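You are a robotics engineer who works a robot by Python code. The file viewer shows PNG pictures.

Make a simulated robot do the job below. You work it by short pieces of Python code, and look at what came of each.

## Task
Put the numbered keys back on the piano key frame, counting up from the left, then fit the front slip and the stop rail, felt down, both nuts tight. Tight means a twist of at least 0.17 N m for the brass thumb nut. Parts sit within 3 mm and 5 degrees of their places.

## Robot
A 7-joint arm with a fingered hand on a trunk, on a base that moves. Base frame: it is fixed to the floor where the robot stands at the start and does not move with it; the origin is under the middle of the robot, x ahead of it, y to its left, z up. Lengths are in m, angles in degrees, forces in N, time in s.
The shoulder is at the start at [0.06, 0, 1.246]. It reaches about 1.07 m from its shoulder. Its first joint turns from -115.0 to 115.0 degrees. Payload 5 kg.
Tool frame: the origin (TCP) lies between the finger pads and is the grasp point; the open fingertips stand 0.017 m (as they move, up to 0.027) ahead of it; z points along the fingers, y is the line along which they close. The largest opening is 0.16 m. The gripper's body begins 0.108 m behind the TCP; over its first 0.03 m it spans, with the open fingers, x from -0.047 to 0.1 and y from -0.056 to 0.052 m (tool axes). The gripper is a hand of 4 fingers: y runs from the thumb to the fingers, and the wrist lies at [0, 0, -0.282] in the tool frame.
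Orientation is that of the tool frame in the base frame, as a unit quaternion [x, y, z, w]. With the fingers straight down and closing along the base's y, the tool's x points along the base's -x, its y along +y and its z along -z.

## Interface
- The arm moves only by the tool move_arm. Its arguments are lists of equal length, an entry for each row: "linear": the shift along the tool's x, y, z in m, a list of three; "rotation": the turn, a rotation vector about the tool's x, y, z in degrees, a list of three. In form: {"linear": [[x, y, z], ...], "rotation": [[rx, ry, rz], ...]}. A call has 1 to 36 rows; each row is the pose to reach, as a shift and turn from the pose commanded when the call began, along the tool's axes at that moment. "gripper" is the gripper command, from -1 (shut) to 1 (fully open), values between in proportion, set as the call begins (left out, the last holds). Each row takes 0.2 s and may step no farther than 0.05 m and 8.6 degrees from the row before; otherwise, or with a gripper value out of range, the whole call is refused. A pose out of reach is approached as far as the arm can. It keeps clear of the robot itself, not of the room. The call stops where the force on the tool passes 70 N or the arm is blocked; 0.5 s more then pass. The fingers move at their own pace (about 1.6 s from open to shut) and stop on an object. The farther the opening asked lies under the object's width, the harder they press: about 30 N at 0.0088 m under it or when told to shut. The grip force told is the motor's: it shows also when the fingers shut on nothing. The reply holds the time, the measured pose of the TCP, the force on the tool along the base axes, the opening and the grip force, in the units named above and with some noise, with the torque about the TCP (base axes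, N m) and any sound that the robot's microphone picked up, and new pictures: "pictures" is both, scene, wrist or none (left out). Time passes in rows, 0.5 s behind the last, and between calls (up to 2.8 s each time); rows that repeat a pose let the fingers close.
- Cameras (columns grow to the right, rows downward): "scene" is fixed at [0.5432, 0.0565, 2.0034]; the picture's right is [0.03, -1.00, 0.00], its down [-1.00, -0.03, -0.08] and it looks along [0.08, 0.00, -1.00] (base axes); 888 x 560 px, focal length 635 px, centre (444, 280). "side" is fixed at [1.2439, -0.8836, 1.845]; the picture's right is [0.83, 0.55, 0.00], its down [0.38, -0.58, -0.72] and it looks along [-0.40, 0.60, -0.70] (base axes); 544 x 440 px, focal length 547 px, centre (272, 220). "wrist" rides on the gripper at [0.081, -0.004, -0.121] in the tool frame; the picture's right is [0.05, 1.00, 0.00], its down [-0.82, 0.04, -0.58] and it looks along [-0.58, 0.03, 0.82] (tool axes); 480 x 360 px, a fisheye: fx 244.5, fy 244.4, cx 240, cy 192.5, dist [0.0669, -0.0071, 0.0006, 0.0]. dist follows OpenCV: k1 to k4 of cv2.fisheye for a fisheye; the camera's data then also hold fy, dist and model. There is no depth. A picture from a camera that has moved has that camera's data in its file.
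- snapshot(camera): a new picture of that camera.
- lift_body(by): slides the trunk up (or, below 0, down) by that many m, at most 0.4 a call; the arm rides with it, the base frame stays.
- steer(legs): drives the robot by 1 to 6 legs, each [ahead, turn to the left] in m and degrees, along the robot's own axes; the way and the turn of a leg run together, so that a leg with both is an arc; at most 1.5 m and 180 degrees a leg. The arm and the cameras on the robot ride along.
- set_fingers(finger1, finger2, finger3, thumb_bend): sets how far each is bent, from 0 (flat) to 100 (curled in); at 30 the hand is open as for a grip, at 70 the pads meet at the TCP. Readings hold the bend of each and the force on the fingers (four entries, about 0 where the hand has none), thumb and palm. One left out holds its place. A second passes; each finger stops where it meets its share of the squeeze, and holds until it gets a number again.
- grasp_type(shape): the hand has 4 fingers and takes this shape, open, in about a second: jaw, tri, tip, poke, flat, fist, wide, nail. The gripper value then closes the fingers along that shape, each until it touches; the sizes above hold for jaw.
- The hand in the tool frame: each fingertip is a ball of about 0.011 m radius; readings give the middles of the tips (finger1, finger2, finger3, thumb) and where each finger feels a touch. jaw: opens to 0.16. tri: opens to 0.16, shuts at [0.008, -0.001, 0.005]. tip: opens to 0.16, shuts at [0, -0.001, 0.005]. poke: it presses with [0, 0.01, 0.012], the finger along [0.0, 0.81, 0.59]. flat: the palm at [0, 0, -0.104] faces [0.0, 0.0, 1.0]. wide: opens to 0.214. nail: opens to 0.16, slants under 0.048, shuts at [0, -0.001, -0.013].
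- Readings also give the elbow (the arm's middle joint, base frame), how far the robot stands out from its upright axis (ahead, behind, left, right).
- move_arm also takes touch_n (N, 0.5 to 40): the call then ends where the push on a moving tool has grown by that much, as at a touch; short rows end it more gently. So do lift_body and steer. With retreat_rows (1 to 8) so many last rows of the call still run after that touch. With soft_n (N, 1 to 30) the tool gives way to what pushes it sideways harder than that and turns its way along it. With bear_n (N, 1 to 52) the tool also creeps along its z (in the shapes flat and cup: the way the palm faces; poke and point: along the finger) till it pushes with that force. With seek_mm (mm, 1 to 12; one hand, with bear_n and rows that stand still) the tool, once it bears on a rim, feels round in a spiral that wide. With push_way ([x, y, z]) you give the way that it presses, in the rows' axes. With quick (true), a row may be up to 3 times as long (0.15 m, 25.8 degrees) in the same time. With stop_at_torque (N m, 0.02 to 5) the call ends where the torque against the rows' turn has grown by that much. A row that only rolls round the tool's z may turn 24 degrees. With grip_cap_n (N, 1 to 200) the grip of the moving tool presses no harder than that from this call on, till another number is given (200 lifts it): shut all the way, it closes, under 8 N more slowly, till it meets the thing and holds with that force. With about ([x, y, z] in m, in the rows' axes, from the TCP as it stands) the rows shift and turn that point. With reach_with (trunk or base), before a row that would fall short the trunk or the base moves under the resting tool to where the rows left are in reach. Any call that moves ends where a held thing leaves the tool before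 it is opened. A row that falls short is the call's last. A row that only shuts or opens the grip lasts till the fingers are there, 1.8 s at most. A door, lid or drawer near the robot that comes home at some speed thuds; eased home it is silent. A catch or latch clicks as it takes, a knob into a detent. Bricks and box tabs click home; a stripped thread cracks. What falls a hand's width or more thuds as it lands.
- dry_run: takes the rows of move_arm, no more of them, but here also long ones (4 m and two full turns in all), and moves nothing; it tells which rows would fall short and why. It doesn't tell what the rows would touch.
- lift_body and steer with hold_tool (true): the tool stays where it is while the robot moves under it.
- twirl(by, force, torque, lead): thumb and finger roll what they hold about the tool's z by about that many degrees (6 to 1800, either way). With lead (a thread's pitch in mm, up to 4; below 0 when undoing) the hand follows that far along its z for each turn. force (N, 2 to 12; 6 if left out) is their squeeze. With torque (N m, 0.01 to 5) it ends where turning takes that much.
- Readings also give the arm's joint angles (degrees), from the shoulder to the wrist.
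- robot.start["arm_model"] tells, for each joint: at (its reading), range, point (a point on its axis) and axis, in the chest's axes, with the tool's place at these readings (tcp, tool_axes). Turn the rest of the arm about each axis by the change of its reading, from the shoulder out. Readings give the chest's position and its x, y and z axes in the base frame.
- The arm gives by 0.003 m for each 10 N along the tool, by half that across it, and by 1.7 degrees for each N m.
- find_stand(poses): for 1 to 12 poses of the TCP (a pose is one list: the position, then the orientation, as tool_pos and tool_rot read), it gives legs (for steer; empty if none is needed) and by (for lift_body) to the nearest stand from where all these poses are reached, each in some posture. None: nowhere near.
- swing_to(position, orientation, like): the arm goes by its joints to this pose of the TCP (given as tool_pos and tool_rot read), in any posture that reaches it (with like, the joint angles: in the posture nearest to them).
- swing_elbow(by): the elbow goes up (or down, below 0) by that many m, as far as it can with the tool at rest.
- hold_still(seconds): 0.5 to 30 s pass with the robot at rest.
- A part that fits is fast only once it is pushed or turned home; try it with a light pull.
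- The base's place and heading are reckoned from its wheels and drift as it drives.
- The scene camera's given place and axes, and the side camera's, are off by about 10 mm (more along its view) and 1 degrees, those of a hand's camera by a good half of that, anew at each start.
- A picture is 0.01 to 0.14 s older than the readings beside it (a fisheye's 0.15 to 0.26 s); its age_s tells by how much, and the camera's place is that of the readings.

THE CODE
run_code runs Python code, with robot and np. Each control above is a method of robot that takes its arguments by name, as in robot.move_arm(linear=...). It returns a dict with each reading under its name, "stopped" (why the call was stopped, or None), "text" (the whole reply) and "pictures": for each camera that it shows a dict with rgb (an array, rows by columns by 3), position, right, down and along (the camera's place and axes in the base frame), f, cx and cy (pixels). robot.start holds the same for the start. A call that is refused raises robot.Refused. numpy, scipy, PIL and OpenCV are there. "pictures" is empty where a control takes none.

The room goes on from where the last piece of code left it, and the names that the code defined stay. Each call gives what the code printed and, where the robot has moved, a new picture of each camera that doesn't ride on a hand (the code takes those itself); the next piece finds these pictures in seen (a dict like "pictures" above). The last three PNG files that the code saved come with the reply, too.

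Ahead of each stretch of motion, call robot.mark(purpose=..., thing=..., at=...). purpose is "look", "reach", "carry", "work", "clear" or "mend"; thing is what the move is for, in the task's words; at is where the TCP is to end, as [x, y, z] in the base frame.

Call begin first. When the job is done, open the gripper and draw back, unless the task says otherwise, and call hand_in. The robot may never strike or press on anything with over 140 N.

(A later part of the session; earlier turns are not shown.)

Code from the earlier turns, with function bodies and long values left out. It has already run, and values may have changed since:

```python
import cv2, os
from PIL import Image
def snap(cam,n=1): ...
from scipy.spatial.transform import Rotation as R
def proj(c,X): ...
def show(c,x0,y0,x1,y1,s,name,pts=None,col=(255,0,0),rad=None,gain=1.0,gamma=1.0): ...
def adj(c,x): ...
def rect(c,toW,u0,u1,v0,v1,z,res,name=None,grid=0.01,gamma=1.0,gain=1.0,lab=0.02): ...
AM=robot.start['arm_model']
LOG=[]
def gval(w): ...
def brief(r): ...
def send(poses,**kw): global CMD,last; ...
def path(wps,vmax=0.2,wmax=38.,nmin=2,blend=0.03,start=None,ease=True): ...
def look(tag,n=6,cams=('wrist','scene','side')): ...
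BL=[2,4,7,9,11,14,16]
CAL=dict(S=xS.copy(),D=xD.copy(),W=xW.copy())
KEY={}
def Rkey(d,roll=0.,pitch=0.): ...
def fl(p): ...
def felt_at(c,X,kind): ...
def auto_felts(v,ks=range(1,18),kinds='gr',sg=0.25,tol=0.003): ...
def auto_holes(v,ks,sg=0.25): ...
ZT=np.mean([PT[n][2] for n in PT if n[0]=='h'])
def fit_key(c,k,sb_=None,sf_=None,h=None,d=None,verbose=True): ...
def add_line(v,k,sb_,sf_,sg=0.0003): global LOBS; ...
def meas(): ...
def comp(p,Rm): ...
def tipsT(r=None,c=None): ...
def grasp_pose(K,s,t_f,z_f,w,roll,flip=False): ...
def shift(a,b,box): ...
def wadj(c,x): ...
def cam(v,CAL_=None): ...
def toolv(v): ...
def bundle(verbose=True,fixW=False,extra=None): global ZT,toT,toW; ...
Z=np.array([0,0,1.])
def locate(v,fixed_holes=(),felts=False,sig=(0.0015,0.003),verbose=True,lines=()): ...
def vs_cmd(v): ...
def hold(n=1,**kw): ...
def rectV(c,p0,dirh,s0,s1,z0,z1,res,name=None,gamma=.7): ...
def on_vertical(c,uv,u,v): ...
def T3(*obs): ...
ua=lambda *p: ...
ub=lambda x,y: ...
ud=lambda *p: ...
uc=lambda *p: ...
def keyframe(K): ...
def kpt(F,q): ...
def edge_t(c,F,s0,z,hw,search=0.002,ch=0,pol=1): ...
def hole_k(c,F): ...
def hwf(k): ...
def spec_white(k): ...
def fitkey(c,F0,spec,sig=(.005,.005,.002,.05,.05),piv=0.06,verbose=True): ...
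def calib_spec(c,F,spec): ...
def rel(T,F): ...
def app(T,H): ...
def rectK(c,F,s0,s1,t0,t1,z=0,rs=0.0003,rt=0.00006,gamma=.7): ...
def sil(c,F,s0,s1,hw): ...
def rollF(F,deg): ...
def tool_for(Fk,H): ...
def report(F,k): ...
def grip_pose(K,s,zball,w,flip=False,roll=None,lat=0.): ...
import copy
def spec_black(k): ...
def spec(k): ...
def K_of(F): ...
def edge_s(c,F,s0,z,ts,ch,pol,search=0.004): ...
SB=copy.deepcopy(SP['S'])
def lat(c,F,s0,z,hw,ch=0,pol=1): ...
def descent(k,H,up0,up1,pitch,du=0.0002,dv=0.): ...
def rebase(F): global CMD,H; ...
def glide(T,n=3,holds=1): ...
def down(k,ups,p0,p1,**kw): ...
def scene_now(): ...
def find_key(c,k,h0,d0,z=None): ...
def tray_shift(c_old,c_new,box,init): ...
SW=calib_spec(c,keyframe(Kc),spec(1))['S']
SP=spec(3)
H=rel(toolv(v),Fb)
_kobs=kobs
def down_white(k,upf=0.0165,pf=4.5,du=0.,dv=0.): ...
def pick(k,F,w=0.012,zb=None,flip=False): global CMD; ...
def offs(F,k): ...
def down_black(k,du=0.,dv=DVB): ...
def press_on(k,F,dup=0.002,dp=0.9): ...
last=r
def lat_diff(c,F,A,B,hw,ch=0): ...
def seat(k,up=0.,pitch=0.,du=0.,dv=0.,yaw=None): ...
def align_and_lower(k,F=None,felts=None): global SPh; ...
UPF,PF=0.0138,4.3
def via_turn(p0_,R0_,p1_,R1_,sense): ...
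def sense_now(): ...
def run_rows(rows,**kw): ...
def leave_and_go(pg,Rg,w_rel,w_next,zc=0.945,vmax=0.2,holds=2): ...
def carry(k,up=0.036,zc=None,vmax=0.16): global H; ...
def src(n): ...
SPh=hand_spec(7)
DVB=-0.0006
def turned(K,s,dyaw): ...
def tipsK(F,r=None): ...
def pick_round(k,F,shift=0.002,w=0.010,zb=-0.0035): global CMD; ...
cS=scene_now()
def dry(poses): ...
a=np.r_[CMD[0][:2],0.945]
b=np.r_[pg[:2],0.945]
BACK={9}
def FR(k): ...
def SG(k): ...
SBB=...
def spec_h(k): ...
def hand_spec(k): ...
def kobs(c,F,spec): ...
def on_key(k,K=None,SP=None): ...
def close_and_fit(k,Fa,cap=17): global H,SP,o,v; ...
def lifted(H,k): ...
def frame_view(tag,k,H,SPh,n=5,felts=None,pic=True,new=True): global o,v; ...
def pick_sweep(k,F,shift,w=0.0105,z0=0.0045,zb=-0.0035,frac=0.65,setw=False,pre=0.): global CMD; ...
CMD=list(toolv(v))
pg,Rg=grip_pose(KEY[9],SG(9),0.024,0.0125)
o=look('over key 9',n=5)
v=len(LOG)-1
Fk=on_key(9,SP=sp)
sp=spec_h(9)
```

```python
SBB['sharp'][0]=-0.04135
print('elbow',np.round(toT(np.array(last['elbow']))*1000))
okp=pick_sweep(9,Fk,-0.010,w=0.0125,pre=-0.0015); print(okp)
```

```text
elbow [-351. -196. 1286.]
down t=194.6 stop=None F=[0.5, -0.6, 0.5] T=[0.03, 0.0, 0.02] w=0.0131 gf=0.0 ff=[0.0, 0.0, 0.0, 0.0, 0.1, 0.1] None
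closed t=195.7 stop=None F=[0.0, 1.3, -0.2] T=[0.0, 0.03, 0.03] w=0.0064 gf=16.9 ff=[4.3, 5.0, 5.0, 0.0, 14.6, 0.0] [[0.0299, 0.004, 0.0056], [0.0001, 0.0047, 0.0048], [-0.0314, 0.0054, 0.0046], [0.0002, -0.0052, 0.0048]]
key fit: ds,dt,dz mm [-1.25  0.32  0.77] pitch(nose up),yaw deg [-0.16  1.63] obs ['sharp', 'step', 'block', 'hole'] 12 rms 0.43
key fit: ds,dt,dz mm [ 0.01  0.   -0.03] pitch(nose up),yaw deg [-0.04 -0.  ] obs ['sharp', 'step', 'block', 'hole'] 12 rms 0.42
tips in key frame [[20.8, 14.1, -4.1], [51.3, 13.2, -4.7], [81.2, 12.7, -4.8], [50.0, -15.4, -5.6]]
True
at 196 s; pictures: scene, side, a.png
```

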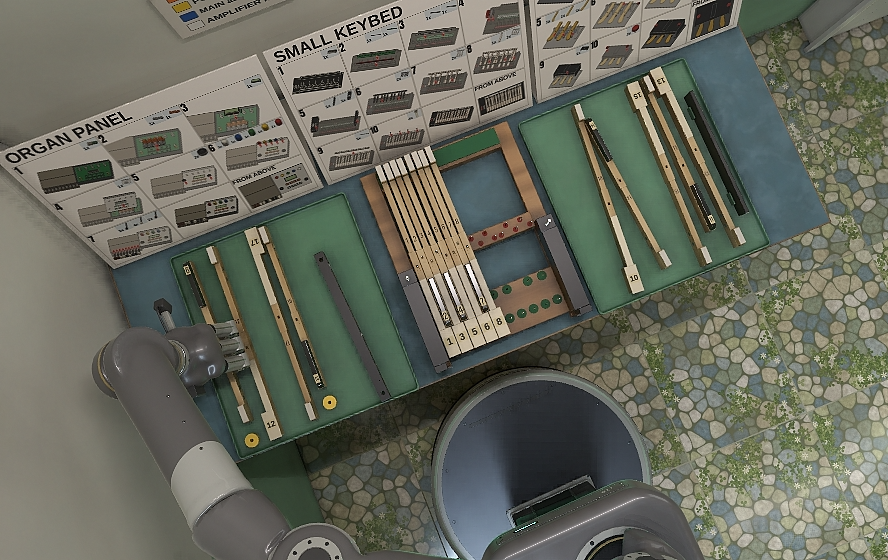

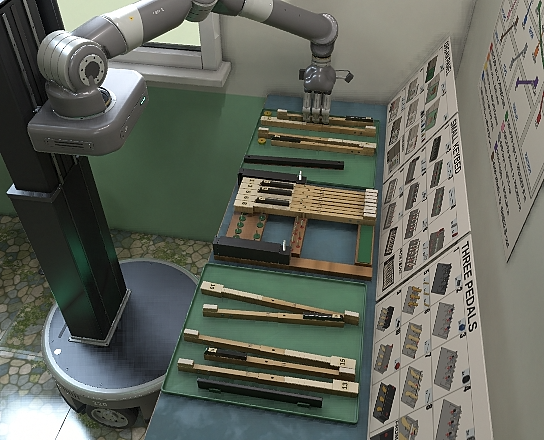

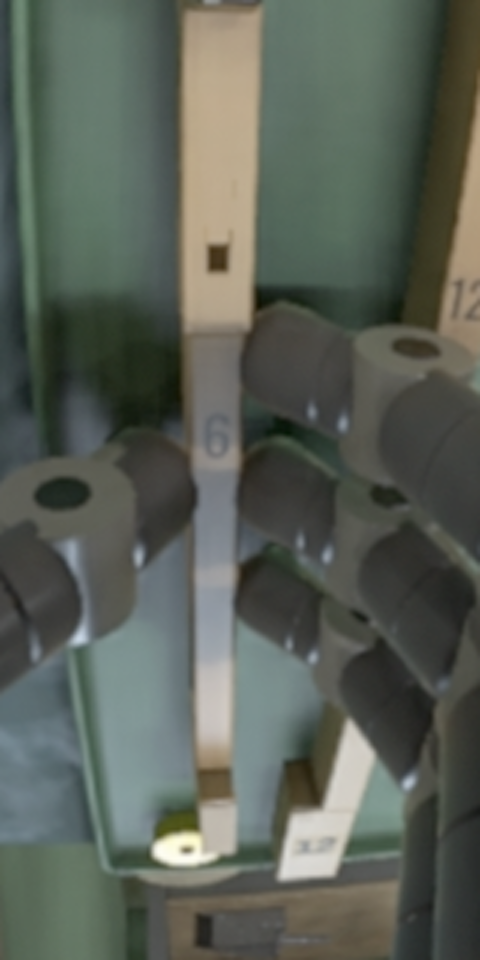

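```python
def carry(k,up=0.036,zc=None,vmax=0.16):
    global H
    H=lifted(H,k); ph,Rh=tool_for(seat(k,up,dv=0.0005 if FR(k) else -0.0002),H)
    robot.mark(purpose='carry',thing='key %d'%k,at=fl(tool_for(seat(k,0.010,2),H)[0]))
    zc=zc or (0.97 if FR(k) else 0.96); a=np.r_[CMD[0][:2],zc]; b=np.r_[ph[:2],zc]
    rows=path([(a,CMD[1])]+via_turn(a,CMD[1],b,Rh,sense_now())+[(b,Rh),(ph,Rh)],vmax=vmax,wmax=42,blend=0.022)+[(ph,Rh)]*2
    r=run_rows(rows); print('carried',len(rows),brief(r)); return r
def align_and_lower(k,F=None,felts=None):
    global SPh
    SPh=hand_spec(k); dv=DVB if FR(k) else 0.
    if F is None: F=frame_view('key %d over pins'%k,k,H,SPh,pic=False,felts=felts)
    for it in range(3):
        rebase(F); far=offs(F,k)[0][2]>29
        r=send(glide(tool_for(seat(k,0.0263 if it==0 else 0.0259,0.5 if FR(k) else 0.3,0,dv),H),n=4 if far else 2))
        F=frame_view('key %d over pin'%k,k,H,SPh,pic=False,felts=felts); a,b=offs(F,k)
        if abs(a[0])<0.75 and abs(a[1]-dv*1000)<0.9 and abs(b[0]-0.3)<1.3: break
    else: return F,False
    rebase(F)
    r=send(down_black(k,dv=dv) if FR(k) else (down_white(k,0.0144,5.0,dv=0.0002) if k in BL else down_white(k,UPF,PF)),touch_n=3); print('lowered',brief(r))
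    F=frame_view('key %d down'%k,k,H,SPh,felts=felts); a,b=offs(F,k)
    return F,(a[2]<21 and b[2]<7.5)
r=carry(9,up=0.035)
F,ok=align_and_lower(9); print(ok)
```

```text
carried 31 t=202.3 stop=None F=[-0.1, 0.1, -0.2] T=[0.05, 0.02, 0.02] w=0.0063 gf=17.3 ff=[4.7, 5.8, 4.8, 0.1, 15.2, 0.0]
view 73 ['r10', 'r11', 'r12', 'r13', 'r14', 'r15', 'r16', 'r17'] rms px 0.05 corr mm [-0.1 -0.1  0.8] deg [-0.   -0.01  0.01]
true-cmd mm [-0.9  1.8 -1.9] deg [-0.19 -0.04  0.16]
key fit: ds,dt,dz mm [-1.26 -0.23  2.36] pitch(nose up),yaw deg [ 1.51 -0.47] obs ['sharp', 'block', 'hole'] 1 rms 0.40
hole foot off pin (u,v,up) mm [-0.89 -0.25 37.02] front off pin [-1.3  -0.2  40.27]
view 74 ['r10', 'r11', 'r12', 'r13', 'r14', 'r15', 'r16', 'r17'] rms px 0.04 corr mm [ 0.7 -0.5 -0.4] deg [-0.03 -0.02  0.04]
true-cmd mm [0.9 0.5 1.1] deg [0.23 0.18 0.21]
key fit: ds,dt,dz mm [-0.02 -0.02  1.2 ] pitch(nose up),yaw deg [0.67 0.01] obs ['sharp', 'block', 'hole'] 2 rms 0.28
hole foot off pin (u,v,up) mm [ 1.07  0.35 28.93] front off pin [ 1.68  0.35 29.18]
view 75 ['r10', 'r11', 'r12', 'r13', 'r14', 'r15', 'r16', 'r17'] rms px 0.07 corr mm [1.6 0.  1.6] deg [ 0.   -0.1   0.48]
true-cmd mm [0.5 0.1 0.9] deg [-0.2  -0.18  0.06]
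key fit: ds,dt,dz mm [-0.1  0.   0.4] pitch(nose up),yaw deg [0.57 0.05] obs ['sharp', 'block', 'hole'] 2 rms 0.20
hole foot off pin (u,v,up) mm [ 0.63 -0.25 27.9 ] front off pin [ 1.04 -0.24 28.8 ]
STOPPED stopped in row 4: the force on the tool changed by as much as was asked; the commanded pose now lies on the row's line, as far along as the tool got
lowered t=205.6 stop=stopped in row 4: the force on the tool changed by as much as was asked; the commanded pose now lies on the row's line, as far along as the tool got F=[-1.5, -0.5, 0.1] T=[-0.05, 0.01, 0.0] w=0.0065 gf=17.0 ff=[4.9, 5.8, 5.5, 0.0, 16.5, 0.1]
view 76 ['r10', 'r11', 'r12', 'r13', 'r14', 'r15', 'r16', 'r17'] rms px 0.05 corr mm [0.5 0.8 1.1] deg [ 0.03 -0.03  0.01]
true-cmd mm [0.5 0.8 1.1] deg [ 0.03 -0.03  0.01]
key fit: ds,dt,dz mm [-0.   -0.21  1.28] pitch(nose up),yaw deg [1.12 0.6 ] obs ['sharp', 'block', 'hole'] 2 rms 0.28
hole foot off pin (u,v,up) mm [-0.05 -0.72 24.45] front off pin [ 0.9  -0.7  25.97]
False
at 206 s; pictures: scene, side, a.png
```

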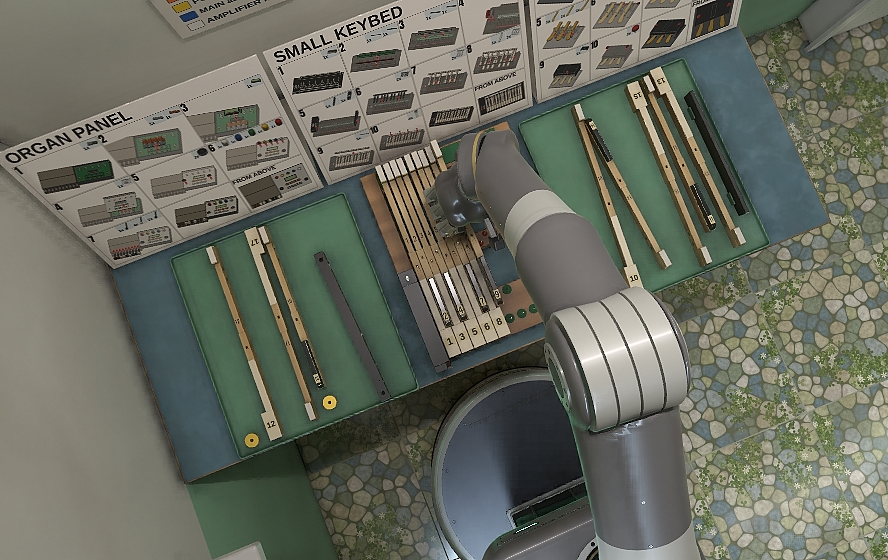

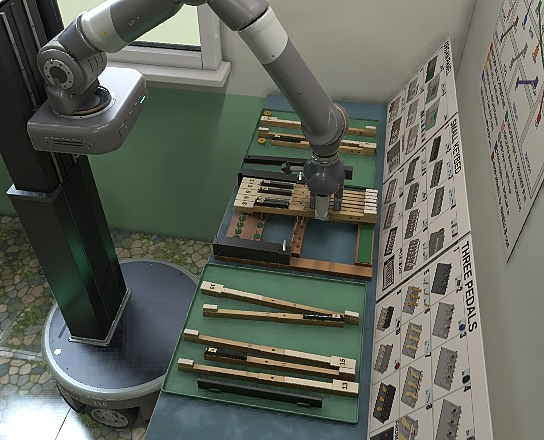

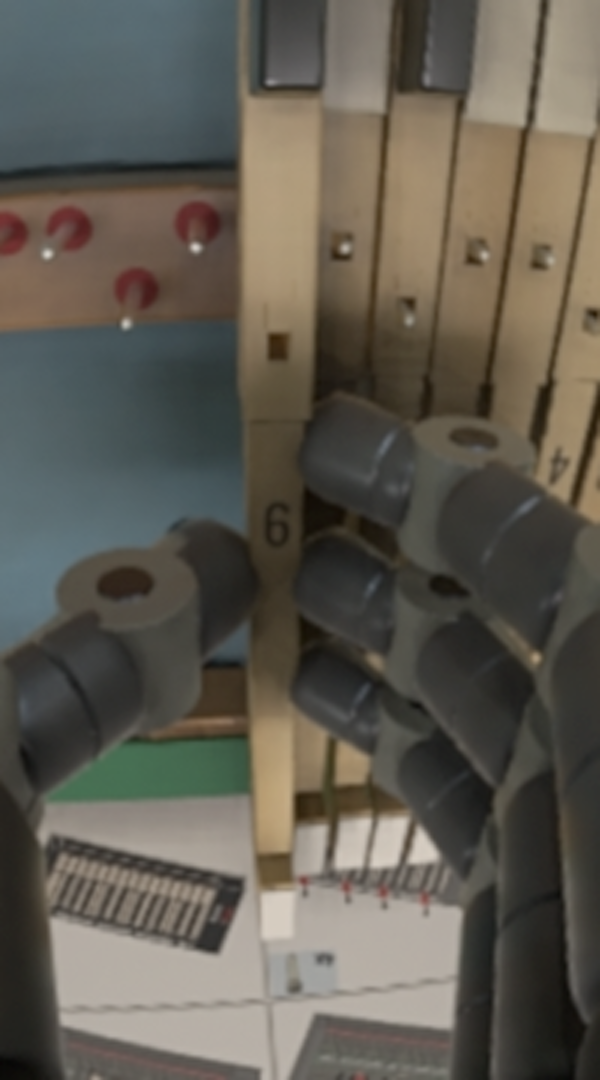

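```python
cD=adj(snap('side',8),CAL['D']); cS=adj(snap('scene',4),CAL['S'])
im=rectV(cD,(0.0062,0.),(0,1),-0.04,0.36,0.84,0.94,0.0003,None,gamma=.7)
def drawK(im,F,col):
    for P_ in ([[-0.133,-0.0062,-0.02],[0.185,-0.0052,-0.02]],[[-0.133,-0.0062,0],[0.152,-0.0052,0],[0.152,-0.0052,0.014],[0.185,-0.0052,0.014]]):
        q=toT(kpt(F,P_)); pp=np.c_[(q[:,1]+0.04)/0.0003,(0.94-q[:,2])/0.0003]
        cv2.polylines(im,[np.int32(pp*16)],False,col,1,cv2.LINE_AA,4)
im2=im.copy(); drawK(im2,F,(255,0,0)); Image.fromarray(np.vstack([im,im2])).save('a.png')
# fits without the sharp's edge, from the pose at closing
Fc=fitkey(cam(72),app(toolv(72),H),dict(spec_h(9),S={k_:SBB[k_] for k_ in('step','block')}),piv=0.0505,sig=(.005,.003,.006,.08,.02))
pc_,Rc_=toolv(72); Fl=keyframe(K_of(Fc)); 
Fc=fitkey(cam(72),Fl,dict(spec_h(9),S={k_:SBB[k_] for k_ in('step','block')}),piv=0.0505,sig=(.005,.003,.006,.001,.02)); Hc=rel(toolv(72),Fc)
calib_spec(cam(72),Fc,spec_h(9))
print('tips at closing',np.round((np.array(last['fingertips'])-Hc[0])@Hc[1]*1000,1).tolist())
for v_ in (73,74,75,76):
    Fx=app(toolv(v_),lifted(Hc,9)); calib_spec(cam(v_),Fx,spec_h(9)); print(np.round(hole_k(cam(v_),Fx)*1000,2)); report(Fx,9)
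Image.fromarray(np.hstack([show(cam(v_),200,0,270,340,3,None,gamma=.7) for v_ in (71,72,73,74,75,76)])).save('b.png')
```

```text
key fit: ds,dt,dz mm [ 1.84  0.21 -4.43] pitch(nose up),yaw deg [-2.52  0.39] obs ['step', 'block', 'hole'] 12 rms 0.64
key fit: ds,dt,dz mm [-0.46 -0.07  1.34] pitch(nose up),yaw deg [-0.    0.04] obs ['step', 'block', 'hole'] 12 rms 0.47
  sharp -41.35 -> -41.13 (0.164)  step 14.17 -> 14.04 (0.218)  block 151.82 -> 151.90 (0.298)
tips at closing [[21.0, 14.1, -4.6], [51.8, 12.9, -4.4], [81.4, 12.8, -5.1], [50.2, -15.4, -6.0]]
  sharp -41.35 -> -42.57 (0.300)  step 14.17 -> 13.75 (0.118)  block 151.82 -> 150.14 (0.257)
[-0.07  0.55  0.  ]
hole foot off pin (u,v,up) mm [-0.65  1.24 33.92] front off pin [-0.13  1.25 34.66]
  sharp -41.35 -> -42.59 (0.301)  step 14.17 -> 13.72 (0.128)  block 151.82 -> 150.11 (0.272)
[0.38 0.67 0.  ]
hole foot off pin (u,v,up) mm [ 1.24  2.24 24.11] front off pin [ 2.76  2.31 20.56]
  sharp -41.35 -> -42.74 (0.330)  step 14.17 -> 13.85 (0.161)  block 151.82 -> 149.10 (0.308)
[0.54 0.71 0.  ]
hole foot off pin (u,v,up) mm [ 0.81  1.97 22.2 ] front off pin [ 2.05  2.05 18.21]
  sharp -41.35 -> -42.72 (0.350)  step 14.17 -> 13.87 (0.144)  block 151.82 -> 148.03 (0.335)
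[1.31 0.16 0.  ]
hole foot off pin (u,v,up) mm [-0.61  1.96 16.48] front off pin [ 0.03  2.11 10.96]
at 206 s; pictures: a.png, b.png
```

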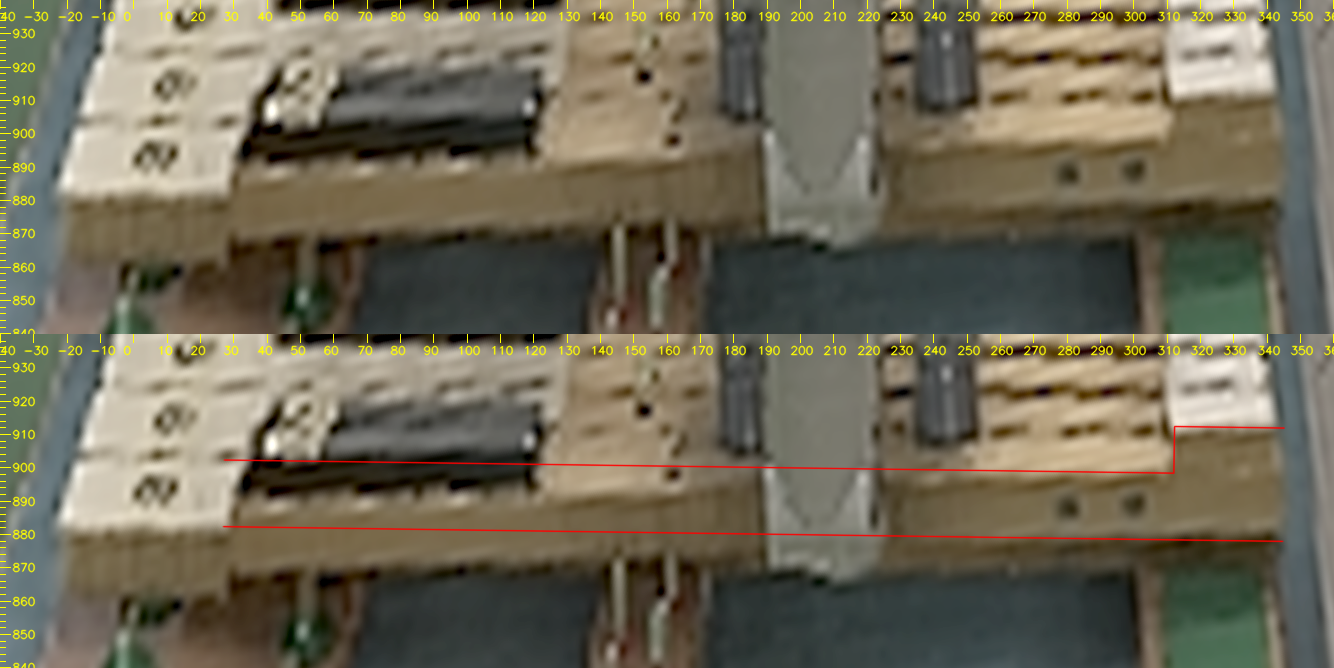

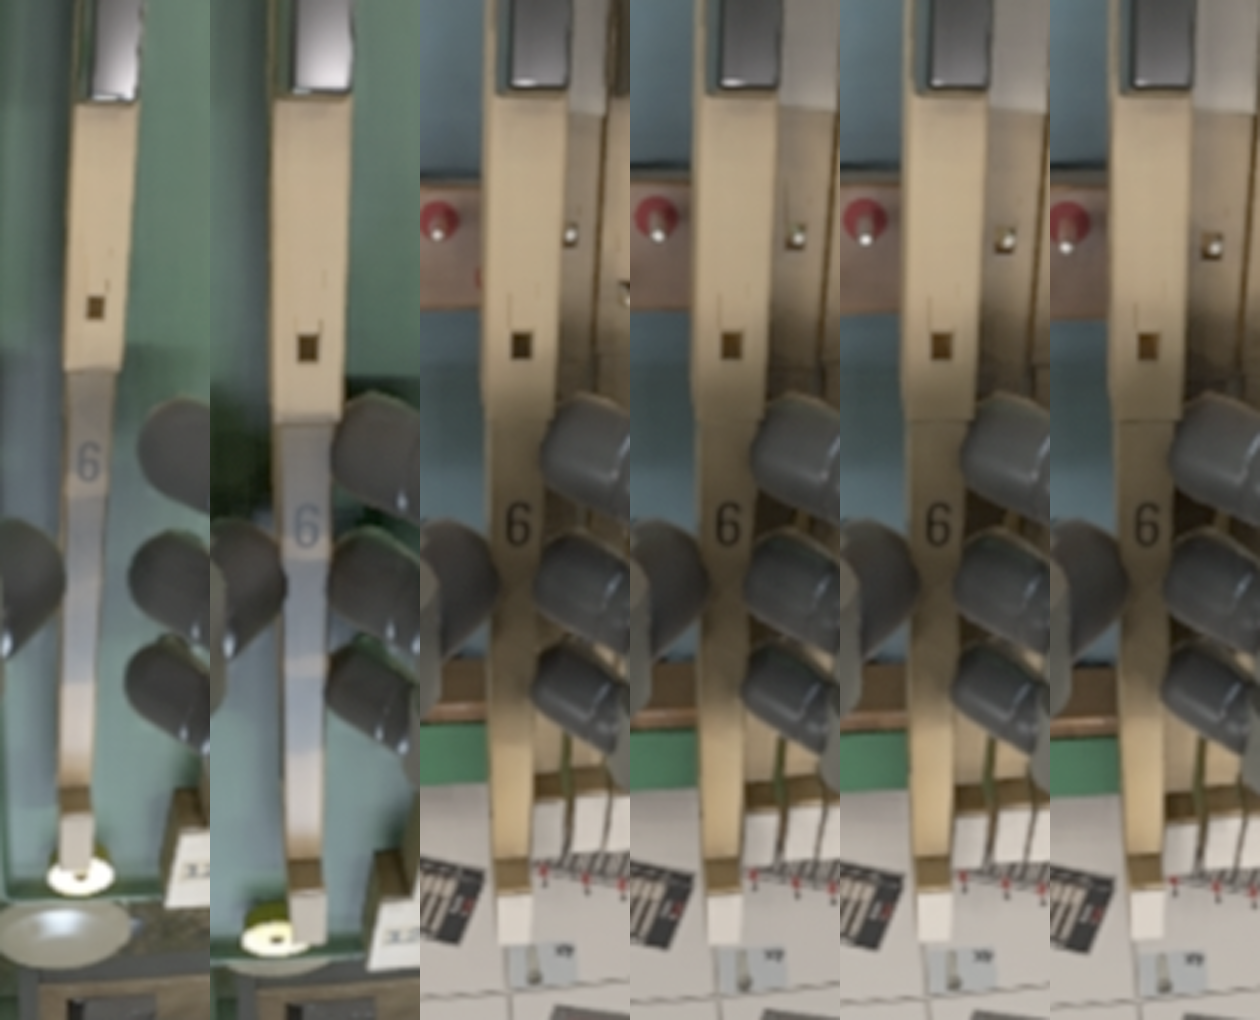

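```python
_kobs2=kobs
def kobs(c,F,spec):
    O=_kobs2(c,F,spec)
    if spec.get('hole_t'): O=[('t',)+o_[1:] if o_[0]=='hole' else o_ for o_ in O]
    return O
SP9=dict(L=[(s_,0,hwf(9)) for s_ in(-0.033,-0.026,-0.019,-0.012,0.006)],S={'step':[0.0141,0,[-0.0059,0.0059],0,-1],'block':SBB['block']},hole=True,hole_t=True,hw=hwf(9))
for v_ in (73,74,75,76):
    F=fitkey(cam(v_),app(toolv(v_),lifted(Hc,9)),SP9,piv=0.0505,sig=(.0005,.002,.0001,.03,.015)); report(F,9); print('pitch',-np.degrees(np.arcsin(F[1][2,0])))
    sp=dict(SP9,L=[]); F_=fitkey(cam(v_),app(toolv(v_),lifted(Hc,9)),sp,piv=0.0505,sig=(.0005,.002,.0001,.03,.015),verbose=False); report(F_,9)
im2=im.copy(); drawK(im2,F,(255,0,0)); Image.fromarray(im2).save('a.png')
```

```text
key fit: ds,dt,dz mm [-0.46 -0.11 -0.01] pitch(nose up),yaw deg [ 0.44 -0.46] obs ['step', 'block'] 7 rms 0.91
hole foot off pin (u,v,up) mm [-0.95  0.63 34.31] front off pin [-1.31  0.64 35.88]
pitch 0.8200287517898754
hole foot off pin (u,v,up) mm [-1.16  0.59 34.29] front off pin [-1.75  0.6  35.83]
key fit: ds,dt,dz mm [-0.45 -0.1  -0.01] pitch(nose up),yaw deg [ 0.45 -0.48] obs ['step', 'block'] 8 rms 1.20
hole foot off pin (u,v,up) mm [ 0.93  1.62 24.48] front off pin [ 1.53  1.66 21.79]
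pitch -1.4059936789332916
hole foot off pin (u,v,up) mm [ 0.61  1.62 24.49] front off pin [ 0.94  1.66 21.8 ]
key fit: ds,dt,dz mm [-0.46 -0.1  -0.01] pitch(nose up),yaw deg [ 0.84 -0.44] obs ['step', 'block'] 8 rms 1.32
hole foot off pin (u,v,up) mm [ 0.53  1.2  22.9 ] front off pin [ 0.94  1.22 20.52]
pitch -1.2473895627098817
hole foot off pin (u,v,up) mm [ 0.17  1.17 22.89] front off pin [ 0.28  1.2  20.48]
key fit: ds,dt,dz mm [-0.51 -0.19 -0.01] pitch(nose up),yaw deg [1.22 0.07] obs ['step', 'block'] 8 rms 1.15
hole foot off pin (u,v,up) mm [-0.35  0.99 17.5 ] front off pin [ 0.42  1.04 14.3 ]
pitch -1.67073566546808
hole foot off pin (u,v,up) mm [-0.67  0.97 17.49] front off pin [-0.13  1.02 14.28]
at 206 s; pictures: a.png
```

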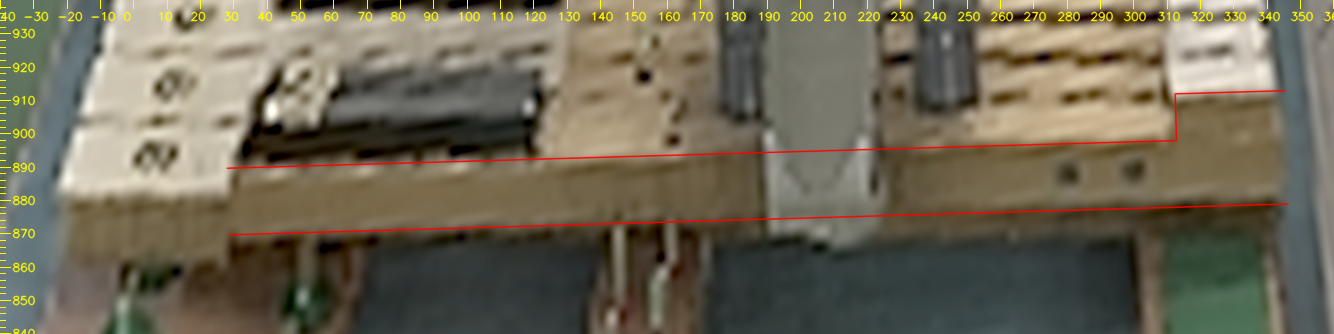

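```python
SPh=dict(SP9,L=[]); rebase(F)
robot.mark(purpose='carry',thing='key 9',at=fl(tool_for(seat(9,0.015,4.6),H)[0]))
seq=[(0.0172,2.0,0.0004),(0.0167,2.7,0.0001),(0.0162,3.4,0.0001),(0.0157,4.0,0.0001),(0.0153,4.5,0.0001),(0.0151,4.7,0.0001)]
r=send([tool_for(seat(9,u_,p_,0,dv_,yaw=0.25),H) for u_,p_,dv_ in seq],touch_n=3); print(brief(r),r.get('touch'))
o=look('key 9 down',n=5); v=len(LOG)-1
locate(v,felts=[('r',j) for j in range(10,18)])
F=fitkey(cam(v),app(toolv(v),lifted(Hc,9)),SPh,piv=0.0505,sig=(.0005,.002,.0001,.03,.015)); report(F,9)
cD=adj(snap('side',8),CAL['D']); im=rectV(cD,(0.0062,0.),(0,1),-0.04,0.36,0.84,0.94,0.0003,None,gamma=.7)
im2=im.copy(); drawK(im2,F,(255,0,0)); Image.fromarray(np.vstack([im,im2])).save('a.png')
```

```text
t=207.1 stop=None F=[0.3, -1.7, -0.4] T=[-0.02, -0.03, 0.04] w=0.0066 gf=17.4 ff=[4.5, 5.8, 5.7, 0.0, 16.8, 0.0] [[0.0298, 0.0033, 0.0045], [0.0003, 0.0051, 0.0047], [-0.0311, 0.0048, 0.0049], [-0.0001, -0.0059, 0.0051]]
view 77 ['r10', 'r11', 'r12', 'r13', 'r14', 'r15', 'r16', 'r17'] rms px 0.06 corr mm [0.3 1.9 0.7] deg [ 0.04 -0.03  0.19]
key fit: ds,dt,dz mm [-0.58 -0.35 -0.01] pitch(nose up),yaw deg [ 1.33 -0.09] obs ['step', 'block'] 3 rms 0.23
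hole foot off pin (u,v,up) mm [-0.31  0.99 15.58] front off pin [0.02 1.37 6.58]
at 207 s; pictures: scene, side, a.png
```

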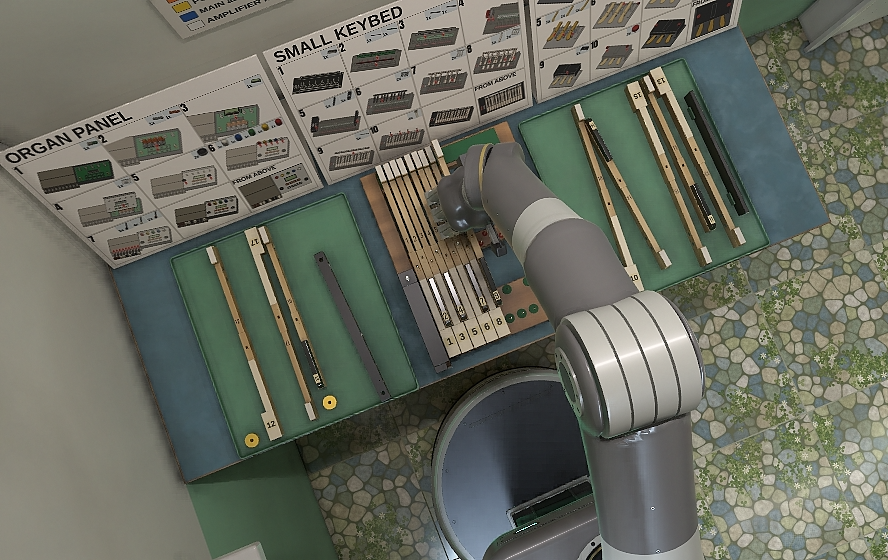

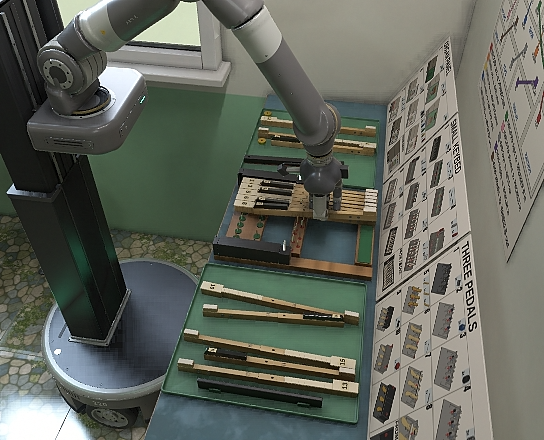

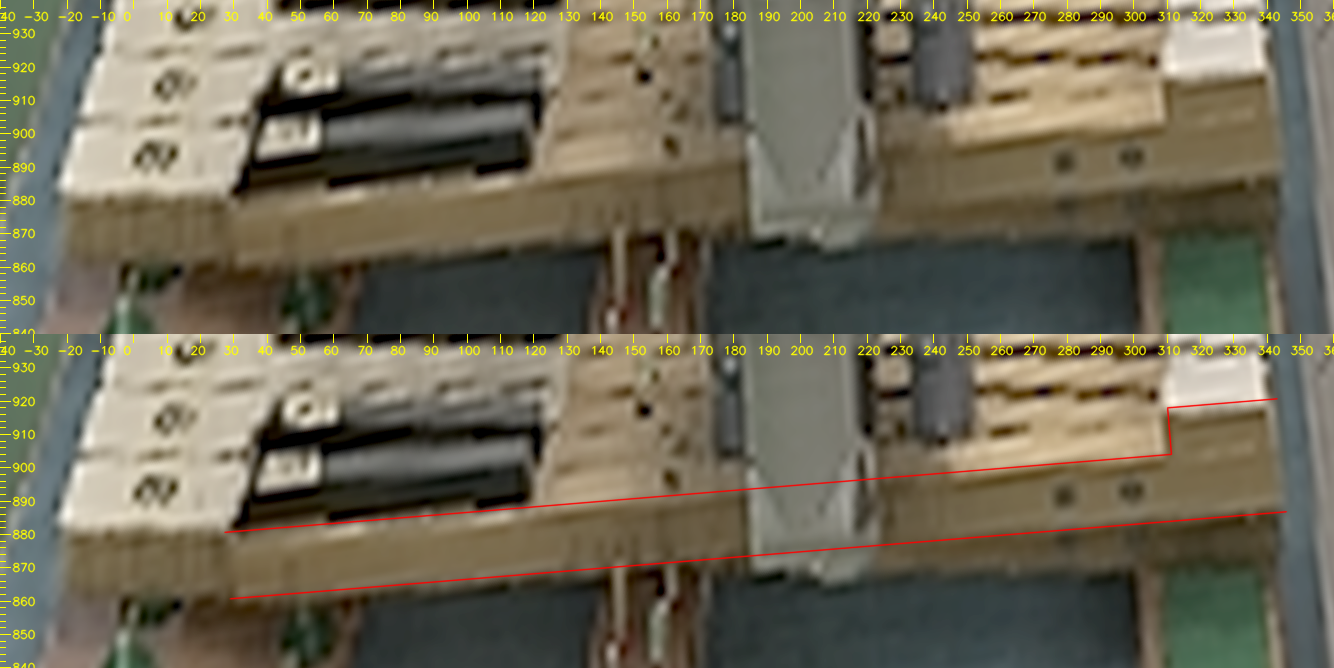

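```python
cS=scene_now()
im=rect(cS,toW,0.15,0.53,-0.07,0.35,ZT,0.0004,'a.png',gamma=.85)
K10=find_key(cS,10,(0.264,0.128),(0.082,1))
```

```text
key fit: ds,dt,dz mm [-0.04  0.16 -0.04] pitch(nose up),yaw deg [0.   0.08] obs ['cover', 'step', 'block', 'hole'] 13 rms 0.68
10 [264.2 128.1 845.3] yaw -4.61
at 207 s; pictures: a.png
```

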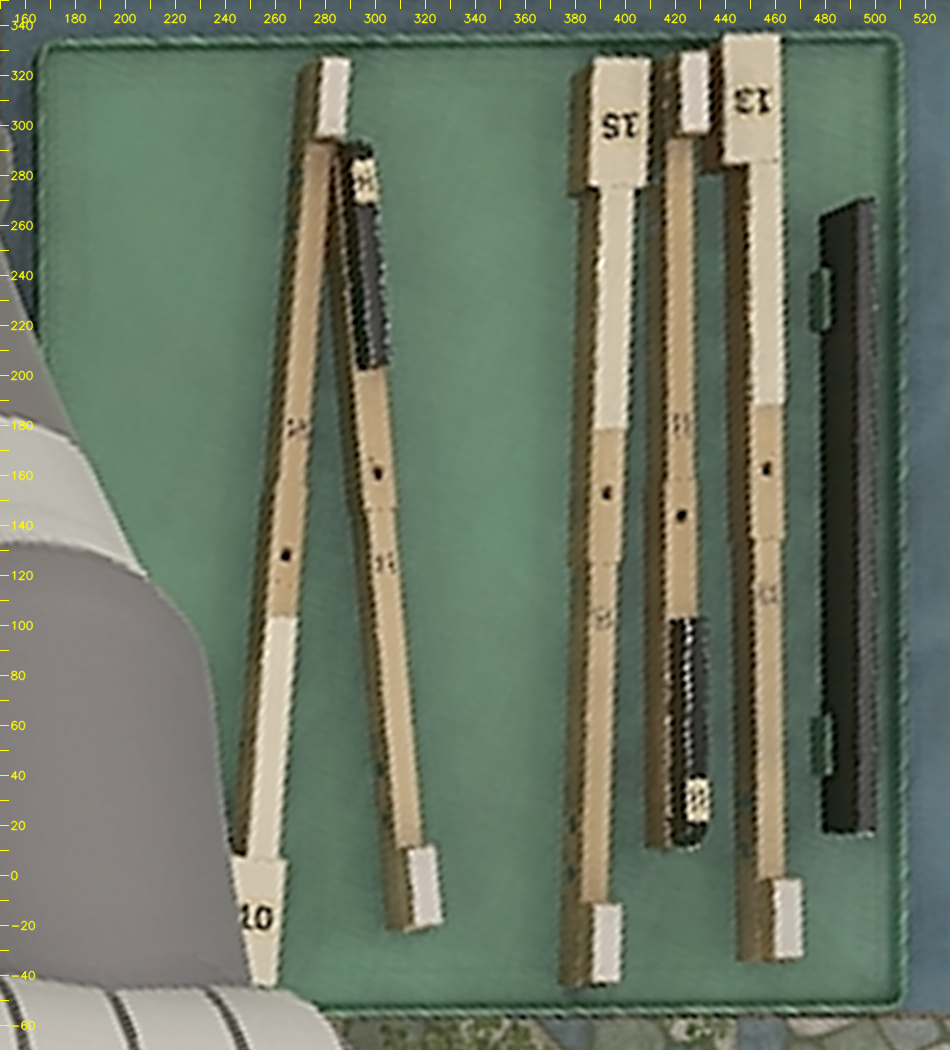

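```python
KEY[10]=K10
KEY[14]=find_key(cS,14,(0.301,0.161),(0.094,-1))
CMD=list(toolv(v)); THING,NEXT='key 9','key 10'
pg,Rg=grip_pose(KEY[10],SG(10),0.024,0.0125,lat=0.003)
r=leave_and_go(pg,Rg,0.0125,0.0125)
o=look('over key 10',n=5); v=len(LOG)-1; Fk=on_key(10); print(tipsK(Fk))
F0=keyframe(KEY[14]); sp=dict(L=[(s_,0,hwf(14)) for s_ in(0.008,-0.010)]+[(s_,0,0.0052) for s_ in(0.022,0.045,0.055,0.065)],S={},hole=True)
F14=fitkey(cam(v),(F0[0]+Fk[0]-keyframe(K10)[0],F0[1]),sp,piv=0.0,sig=(.002,.003,.0003,.001,.01))
print('14 in 10 frame',np.round((kpt(F14,[[0.0,0,0],[-0.03,0,0],[-0.042,0,0]])-Fk[0])@Fk[1]*1000,1))
show(cam(v),120,0,340,360,3,'a.png',gamma=.8)
```

```text
key fit: ds,dt,dz mm [-0.14 -0.66 -0.05] pitch(nose up),yaw deg [ 0.   -0.54] obs ['labF', 'labB', 'sharp', 'block', 'hole'] 11 rms 2.43
14 [300.9 161.1 845.3] yaw 4.83
released t=208.5 stop=None F=[-0.3, 0.1, 1.1] T=[0.01, -0.05, -0.01] w=0.0120 gf=0.1 ff=[0.1, 0.0, 0.0, 0.0, 0.1, 0.0]
arrived 14 t=211.4 stop=None F=[0.5, -0.2, 0.2] T=[0.0, 0.02, -0.01] w=0.0123 gf=0.1 ff=[0.0, 0.0, 0.1, 0.0, 0.1, 0.0] [28.7, 58.5, -1.5, 78.8, -5.3, 52.6, -133.2]
key fit: ds,dt,dz mm [-0.82 -0.11  0.77] pitch(nose up),yaw deg [0.01 0.06] obs ['cover', 'step', 'block', 'hole'] 13 rms 0.74
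[[34.1, 20.3, 22.1], [63.7, 19.6, 22.8], [94.5, 19.4, 21.6], [64.5, -15.5, 20.9]]
key fit: ds,dt,dz mm [ 0.15 -0.35 -0.  ] pitch(nose up),yaw deg [ 0.   -0.07] obs ['hole'] 6 rms 0.19
14 in 10 frame [[ 35.6 -33.7   0. ]
 [ 65.2 -28.8   0. ]
 [ 77.  -26.9   0. ]]
at 211 s; pictures: scene, side, a.png
```

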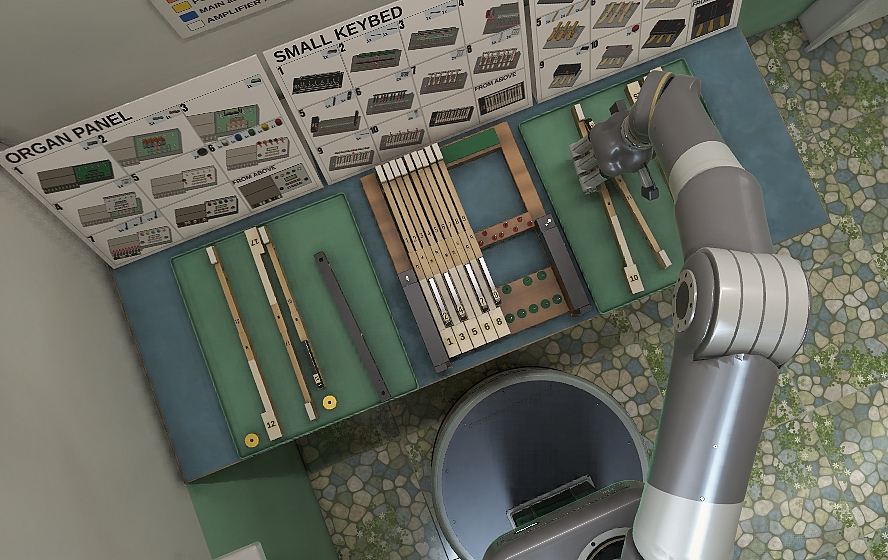

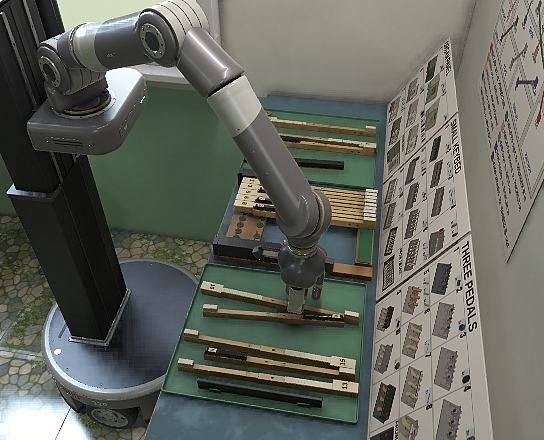

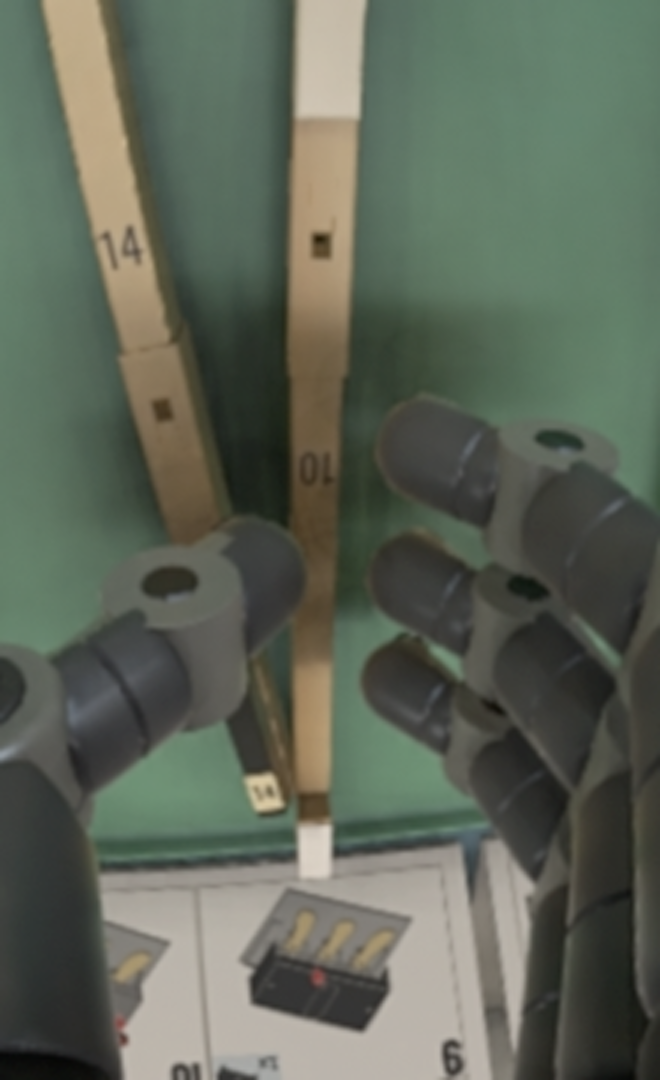

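```python
def pick_push(k,F,shift,z0,pre,dyaw=0.,w=0.0125,zb=-0.0035):
    """lateral values count toward the fingers' side"""
    global CMD
    CMD=list(toolv(v)); K=K_of(F); s_=SG(k); K2=turned(K,s_,dyaw); side=Rkey(K['d'])[:,1]
    def P_(K_,lat,z): p_,R_=grip_pose(K_,s_,z,w); return p_+side*lat,R_
    end=P_(K2,shift,zb); robot.mark(purpose='reach',thing='key %d'%k,at=fl(end[0]))
    rows=path([P_(K,pre,z0+0.005),P_(K,pre,z0)],vmax=0.03,wmax=20,blend=0.002)
    rows+=path([P_(K2,shift+pre,z0-0.0008),P_(K2,shift+pre*0.3,z0-0.005),end],vmax=0.018,blend=0.0015,start=P_(K,pre,z0))
    r=send(rows,touch_n=4); print('down',brief(r),r.get('touch'))
    if r['stopped'] or max(r['finger forces'])>2.5: return False
    F2=keyframe(K2); r=close_and_fit(k,(F2[0]+side*shift,F2[1]))
    return r['grip_width']>0.004 and min(r['finger forces'][:3])>3
okp=pick_push(10,Fk,0.021,0.0079,0.0038,dyaw=2.0); print(okp)
```

```text
down t=215.2 stop=None F=[0.0, 0.9, 0.1] T=[0.02, 0.05, 0.01] w=0.0122 gf=0.0 ff=[0.0, 0.1, 0.5, 0.0, 0.2, 0.0] [None, None, [-0.0306, 0.007, 0.0061], None]
closed t=216.1 stop=None F=[-0.3, -0.4, -0.5] T=[-0.01, -0.01, 0.02] w=0.0050 gf=16.9 ff=[3.8, 3.5, 4.4, 0.1, 11.6, 0.1] [[0.0299, 0.0033, 0.0059], [0.0004, 0.0039, 0.0049], [-0.0296, 0.0048, 0.0062], [-0.0002, -0.0056, 0.0047]]
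key fit: ds,dt,dz mm [-0.02 -3.25 -0.26] pitch(nose up),yaw deg [0.05 1.2 ] obs ['cover', 'step', 'block', 'hole'] 13 rms 0.46
key fit: ds,dt,dz mm [-0.01 -0.    0.03] pitch(nose up),yaw deg [0.02 0.  ] obs ['cover', 'step', 'block', 'hole'] 13 rms 0.45
tips in key frame [[34.7, 14.9, -2.5], [64.3, 14.4, -2.3], [94.1, 13.7, -3.2], [64.1, -14.1, -2.5]]
True
at 216 s; pictures: scene, side, a.png
```

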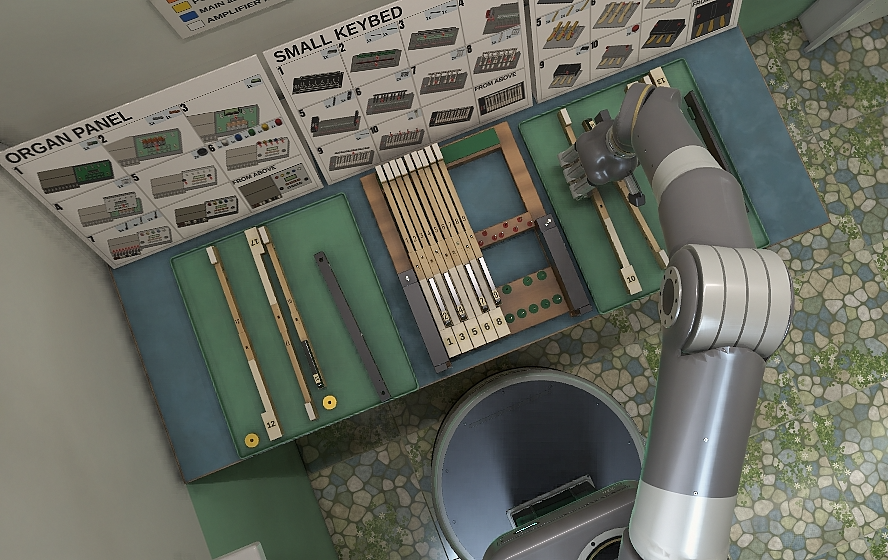

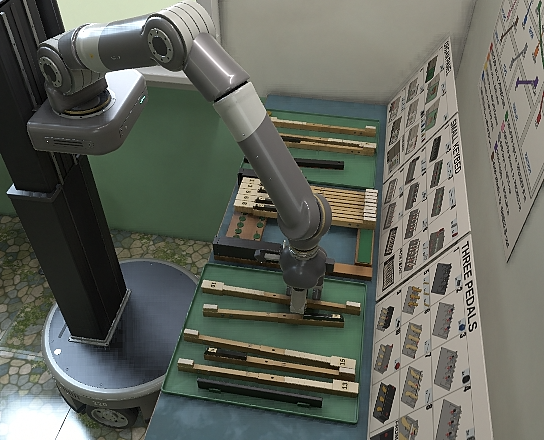

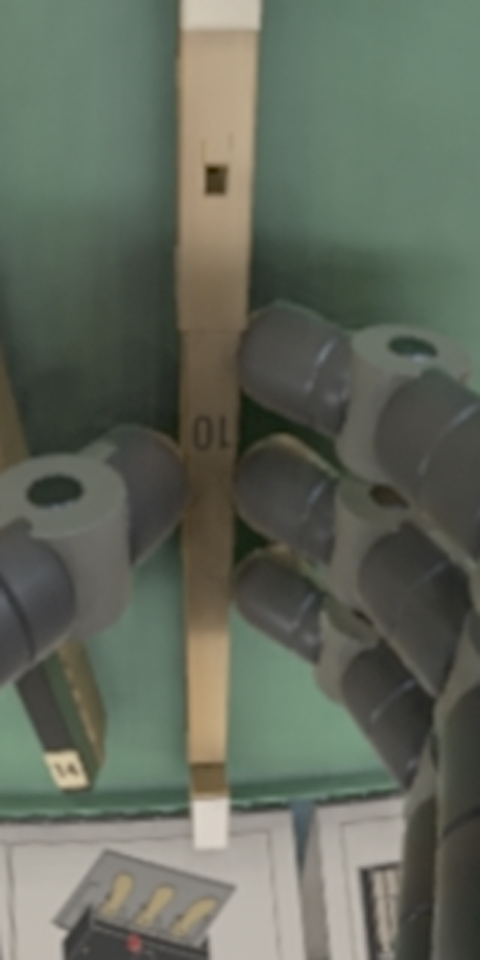

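```python
r=carry(10,up=0.035)
SPh=hand_spec(10); F=frame_view('key 10 over pins',10,H,SPh,pic=False)
a_,b_=offs(F,10)
if abs(a_[2]-35)<4 and abs(b_[2]-35)<6:
    F,ok=align_and_lower(10,F); print(ok)
```

```text
carried 17 t=219.7 stop=None F=[0.1, 0.4, -0.5] T=[0.02, 0.0, -0.01] w=0.0055 gf=16.8 ff=[5.3, 5.6, 5.7, 0.0, 16.6, 0.0]
view 80 ['r11', 'r12', 'r13', 'r14', 'r15', 'r16', 'r17'] rms px 0.07 corr mm [-0.5 -0.6  0.4] deg [-0.03 -0.01  0.06]
true-cmd mm [ 0.6 -1.3  1.1] deg [ 0.26  0.03 -0.04]
key fit: ds,dt,dz mm [0.28 0.86 0.37] pitch(nose up),yaw deg [ 0.62 -0.55] obs ['cover', 'block', 'hole'] 2 rms 1.27
hole foot off pin (u,v,up) mm [-0.95 -1.31 36.87] front off pin [-2.21 -1.29 37.77]
view 81 ['r11', 'r12', 'r13', 'r14', 'r15', 'r16', 'r17'] rms px 0.05 corr mm [-0.8  0.3  1.4] deg [ 0.02 -0.01  0.06]
true-cmd mm [0.2 1.1 0.9] deg [-0.11 -0.12 -0.05]
key fit: ds,dt,dz mm [-0.02 -0.03  0.21] pitch(nose up),yaw deg [0.07 0.01] obs ['cover', 'block', 'hole'] 1 rms 0.20
hole foot off pin (u,v,up) mm [ 0.26  1.04 27.63] front off pin [ 0.41  1.04 27.33]
view 82 ['r11', 'r12', 'r13', 'r14', 'r15', 'r16', 'r17'] rms px 0.05 corr mm [-0.9  1.3  0.3] deg [ 0.04  0.02 -0.05]
true-cmd mm [-0.3  0.2 -0.9] deg [-0.03  0.3   0.53]
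key fit: ds,dt,dz mm [-0.04  0.01  0.13] pitch(nose up),yaw deg [0.05 0.05] obs ['cover', 'block', 'hole'] 2 rms 0.42
hole foot off pin (u,v,up) mm [ 0.2   0.19 25.22] front off pin [ 1.92  0.18 24.64]
view 83 ['r11', 'r12', 'r13', 'r14', 'r15', 'r16', 'r17'] rms px 0.06 corr mm [-1.  -0.5  0.9] deg [-0.01 -0.    0.03]
true-cmd mm [-1.4 -0.3 -0.4] deg [ 0.32 -0.05 -0.24]
key fit: ds,dt,dz mm [ 0.   -0.04  0.03] pitch(nose up),yaw deg [0.14 0.28] obs ['cover', 'block', 'hole'] 1 rms 0.04
hole foot off pin (u,v,up) mm [-1.24 -0.24 25.31] front off pin [-0.87 -0.24 24.08]
False
at 223 s; pictures: scene, side
```

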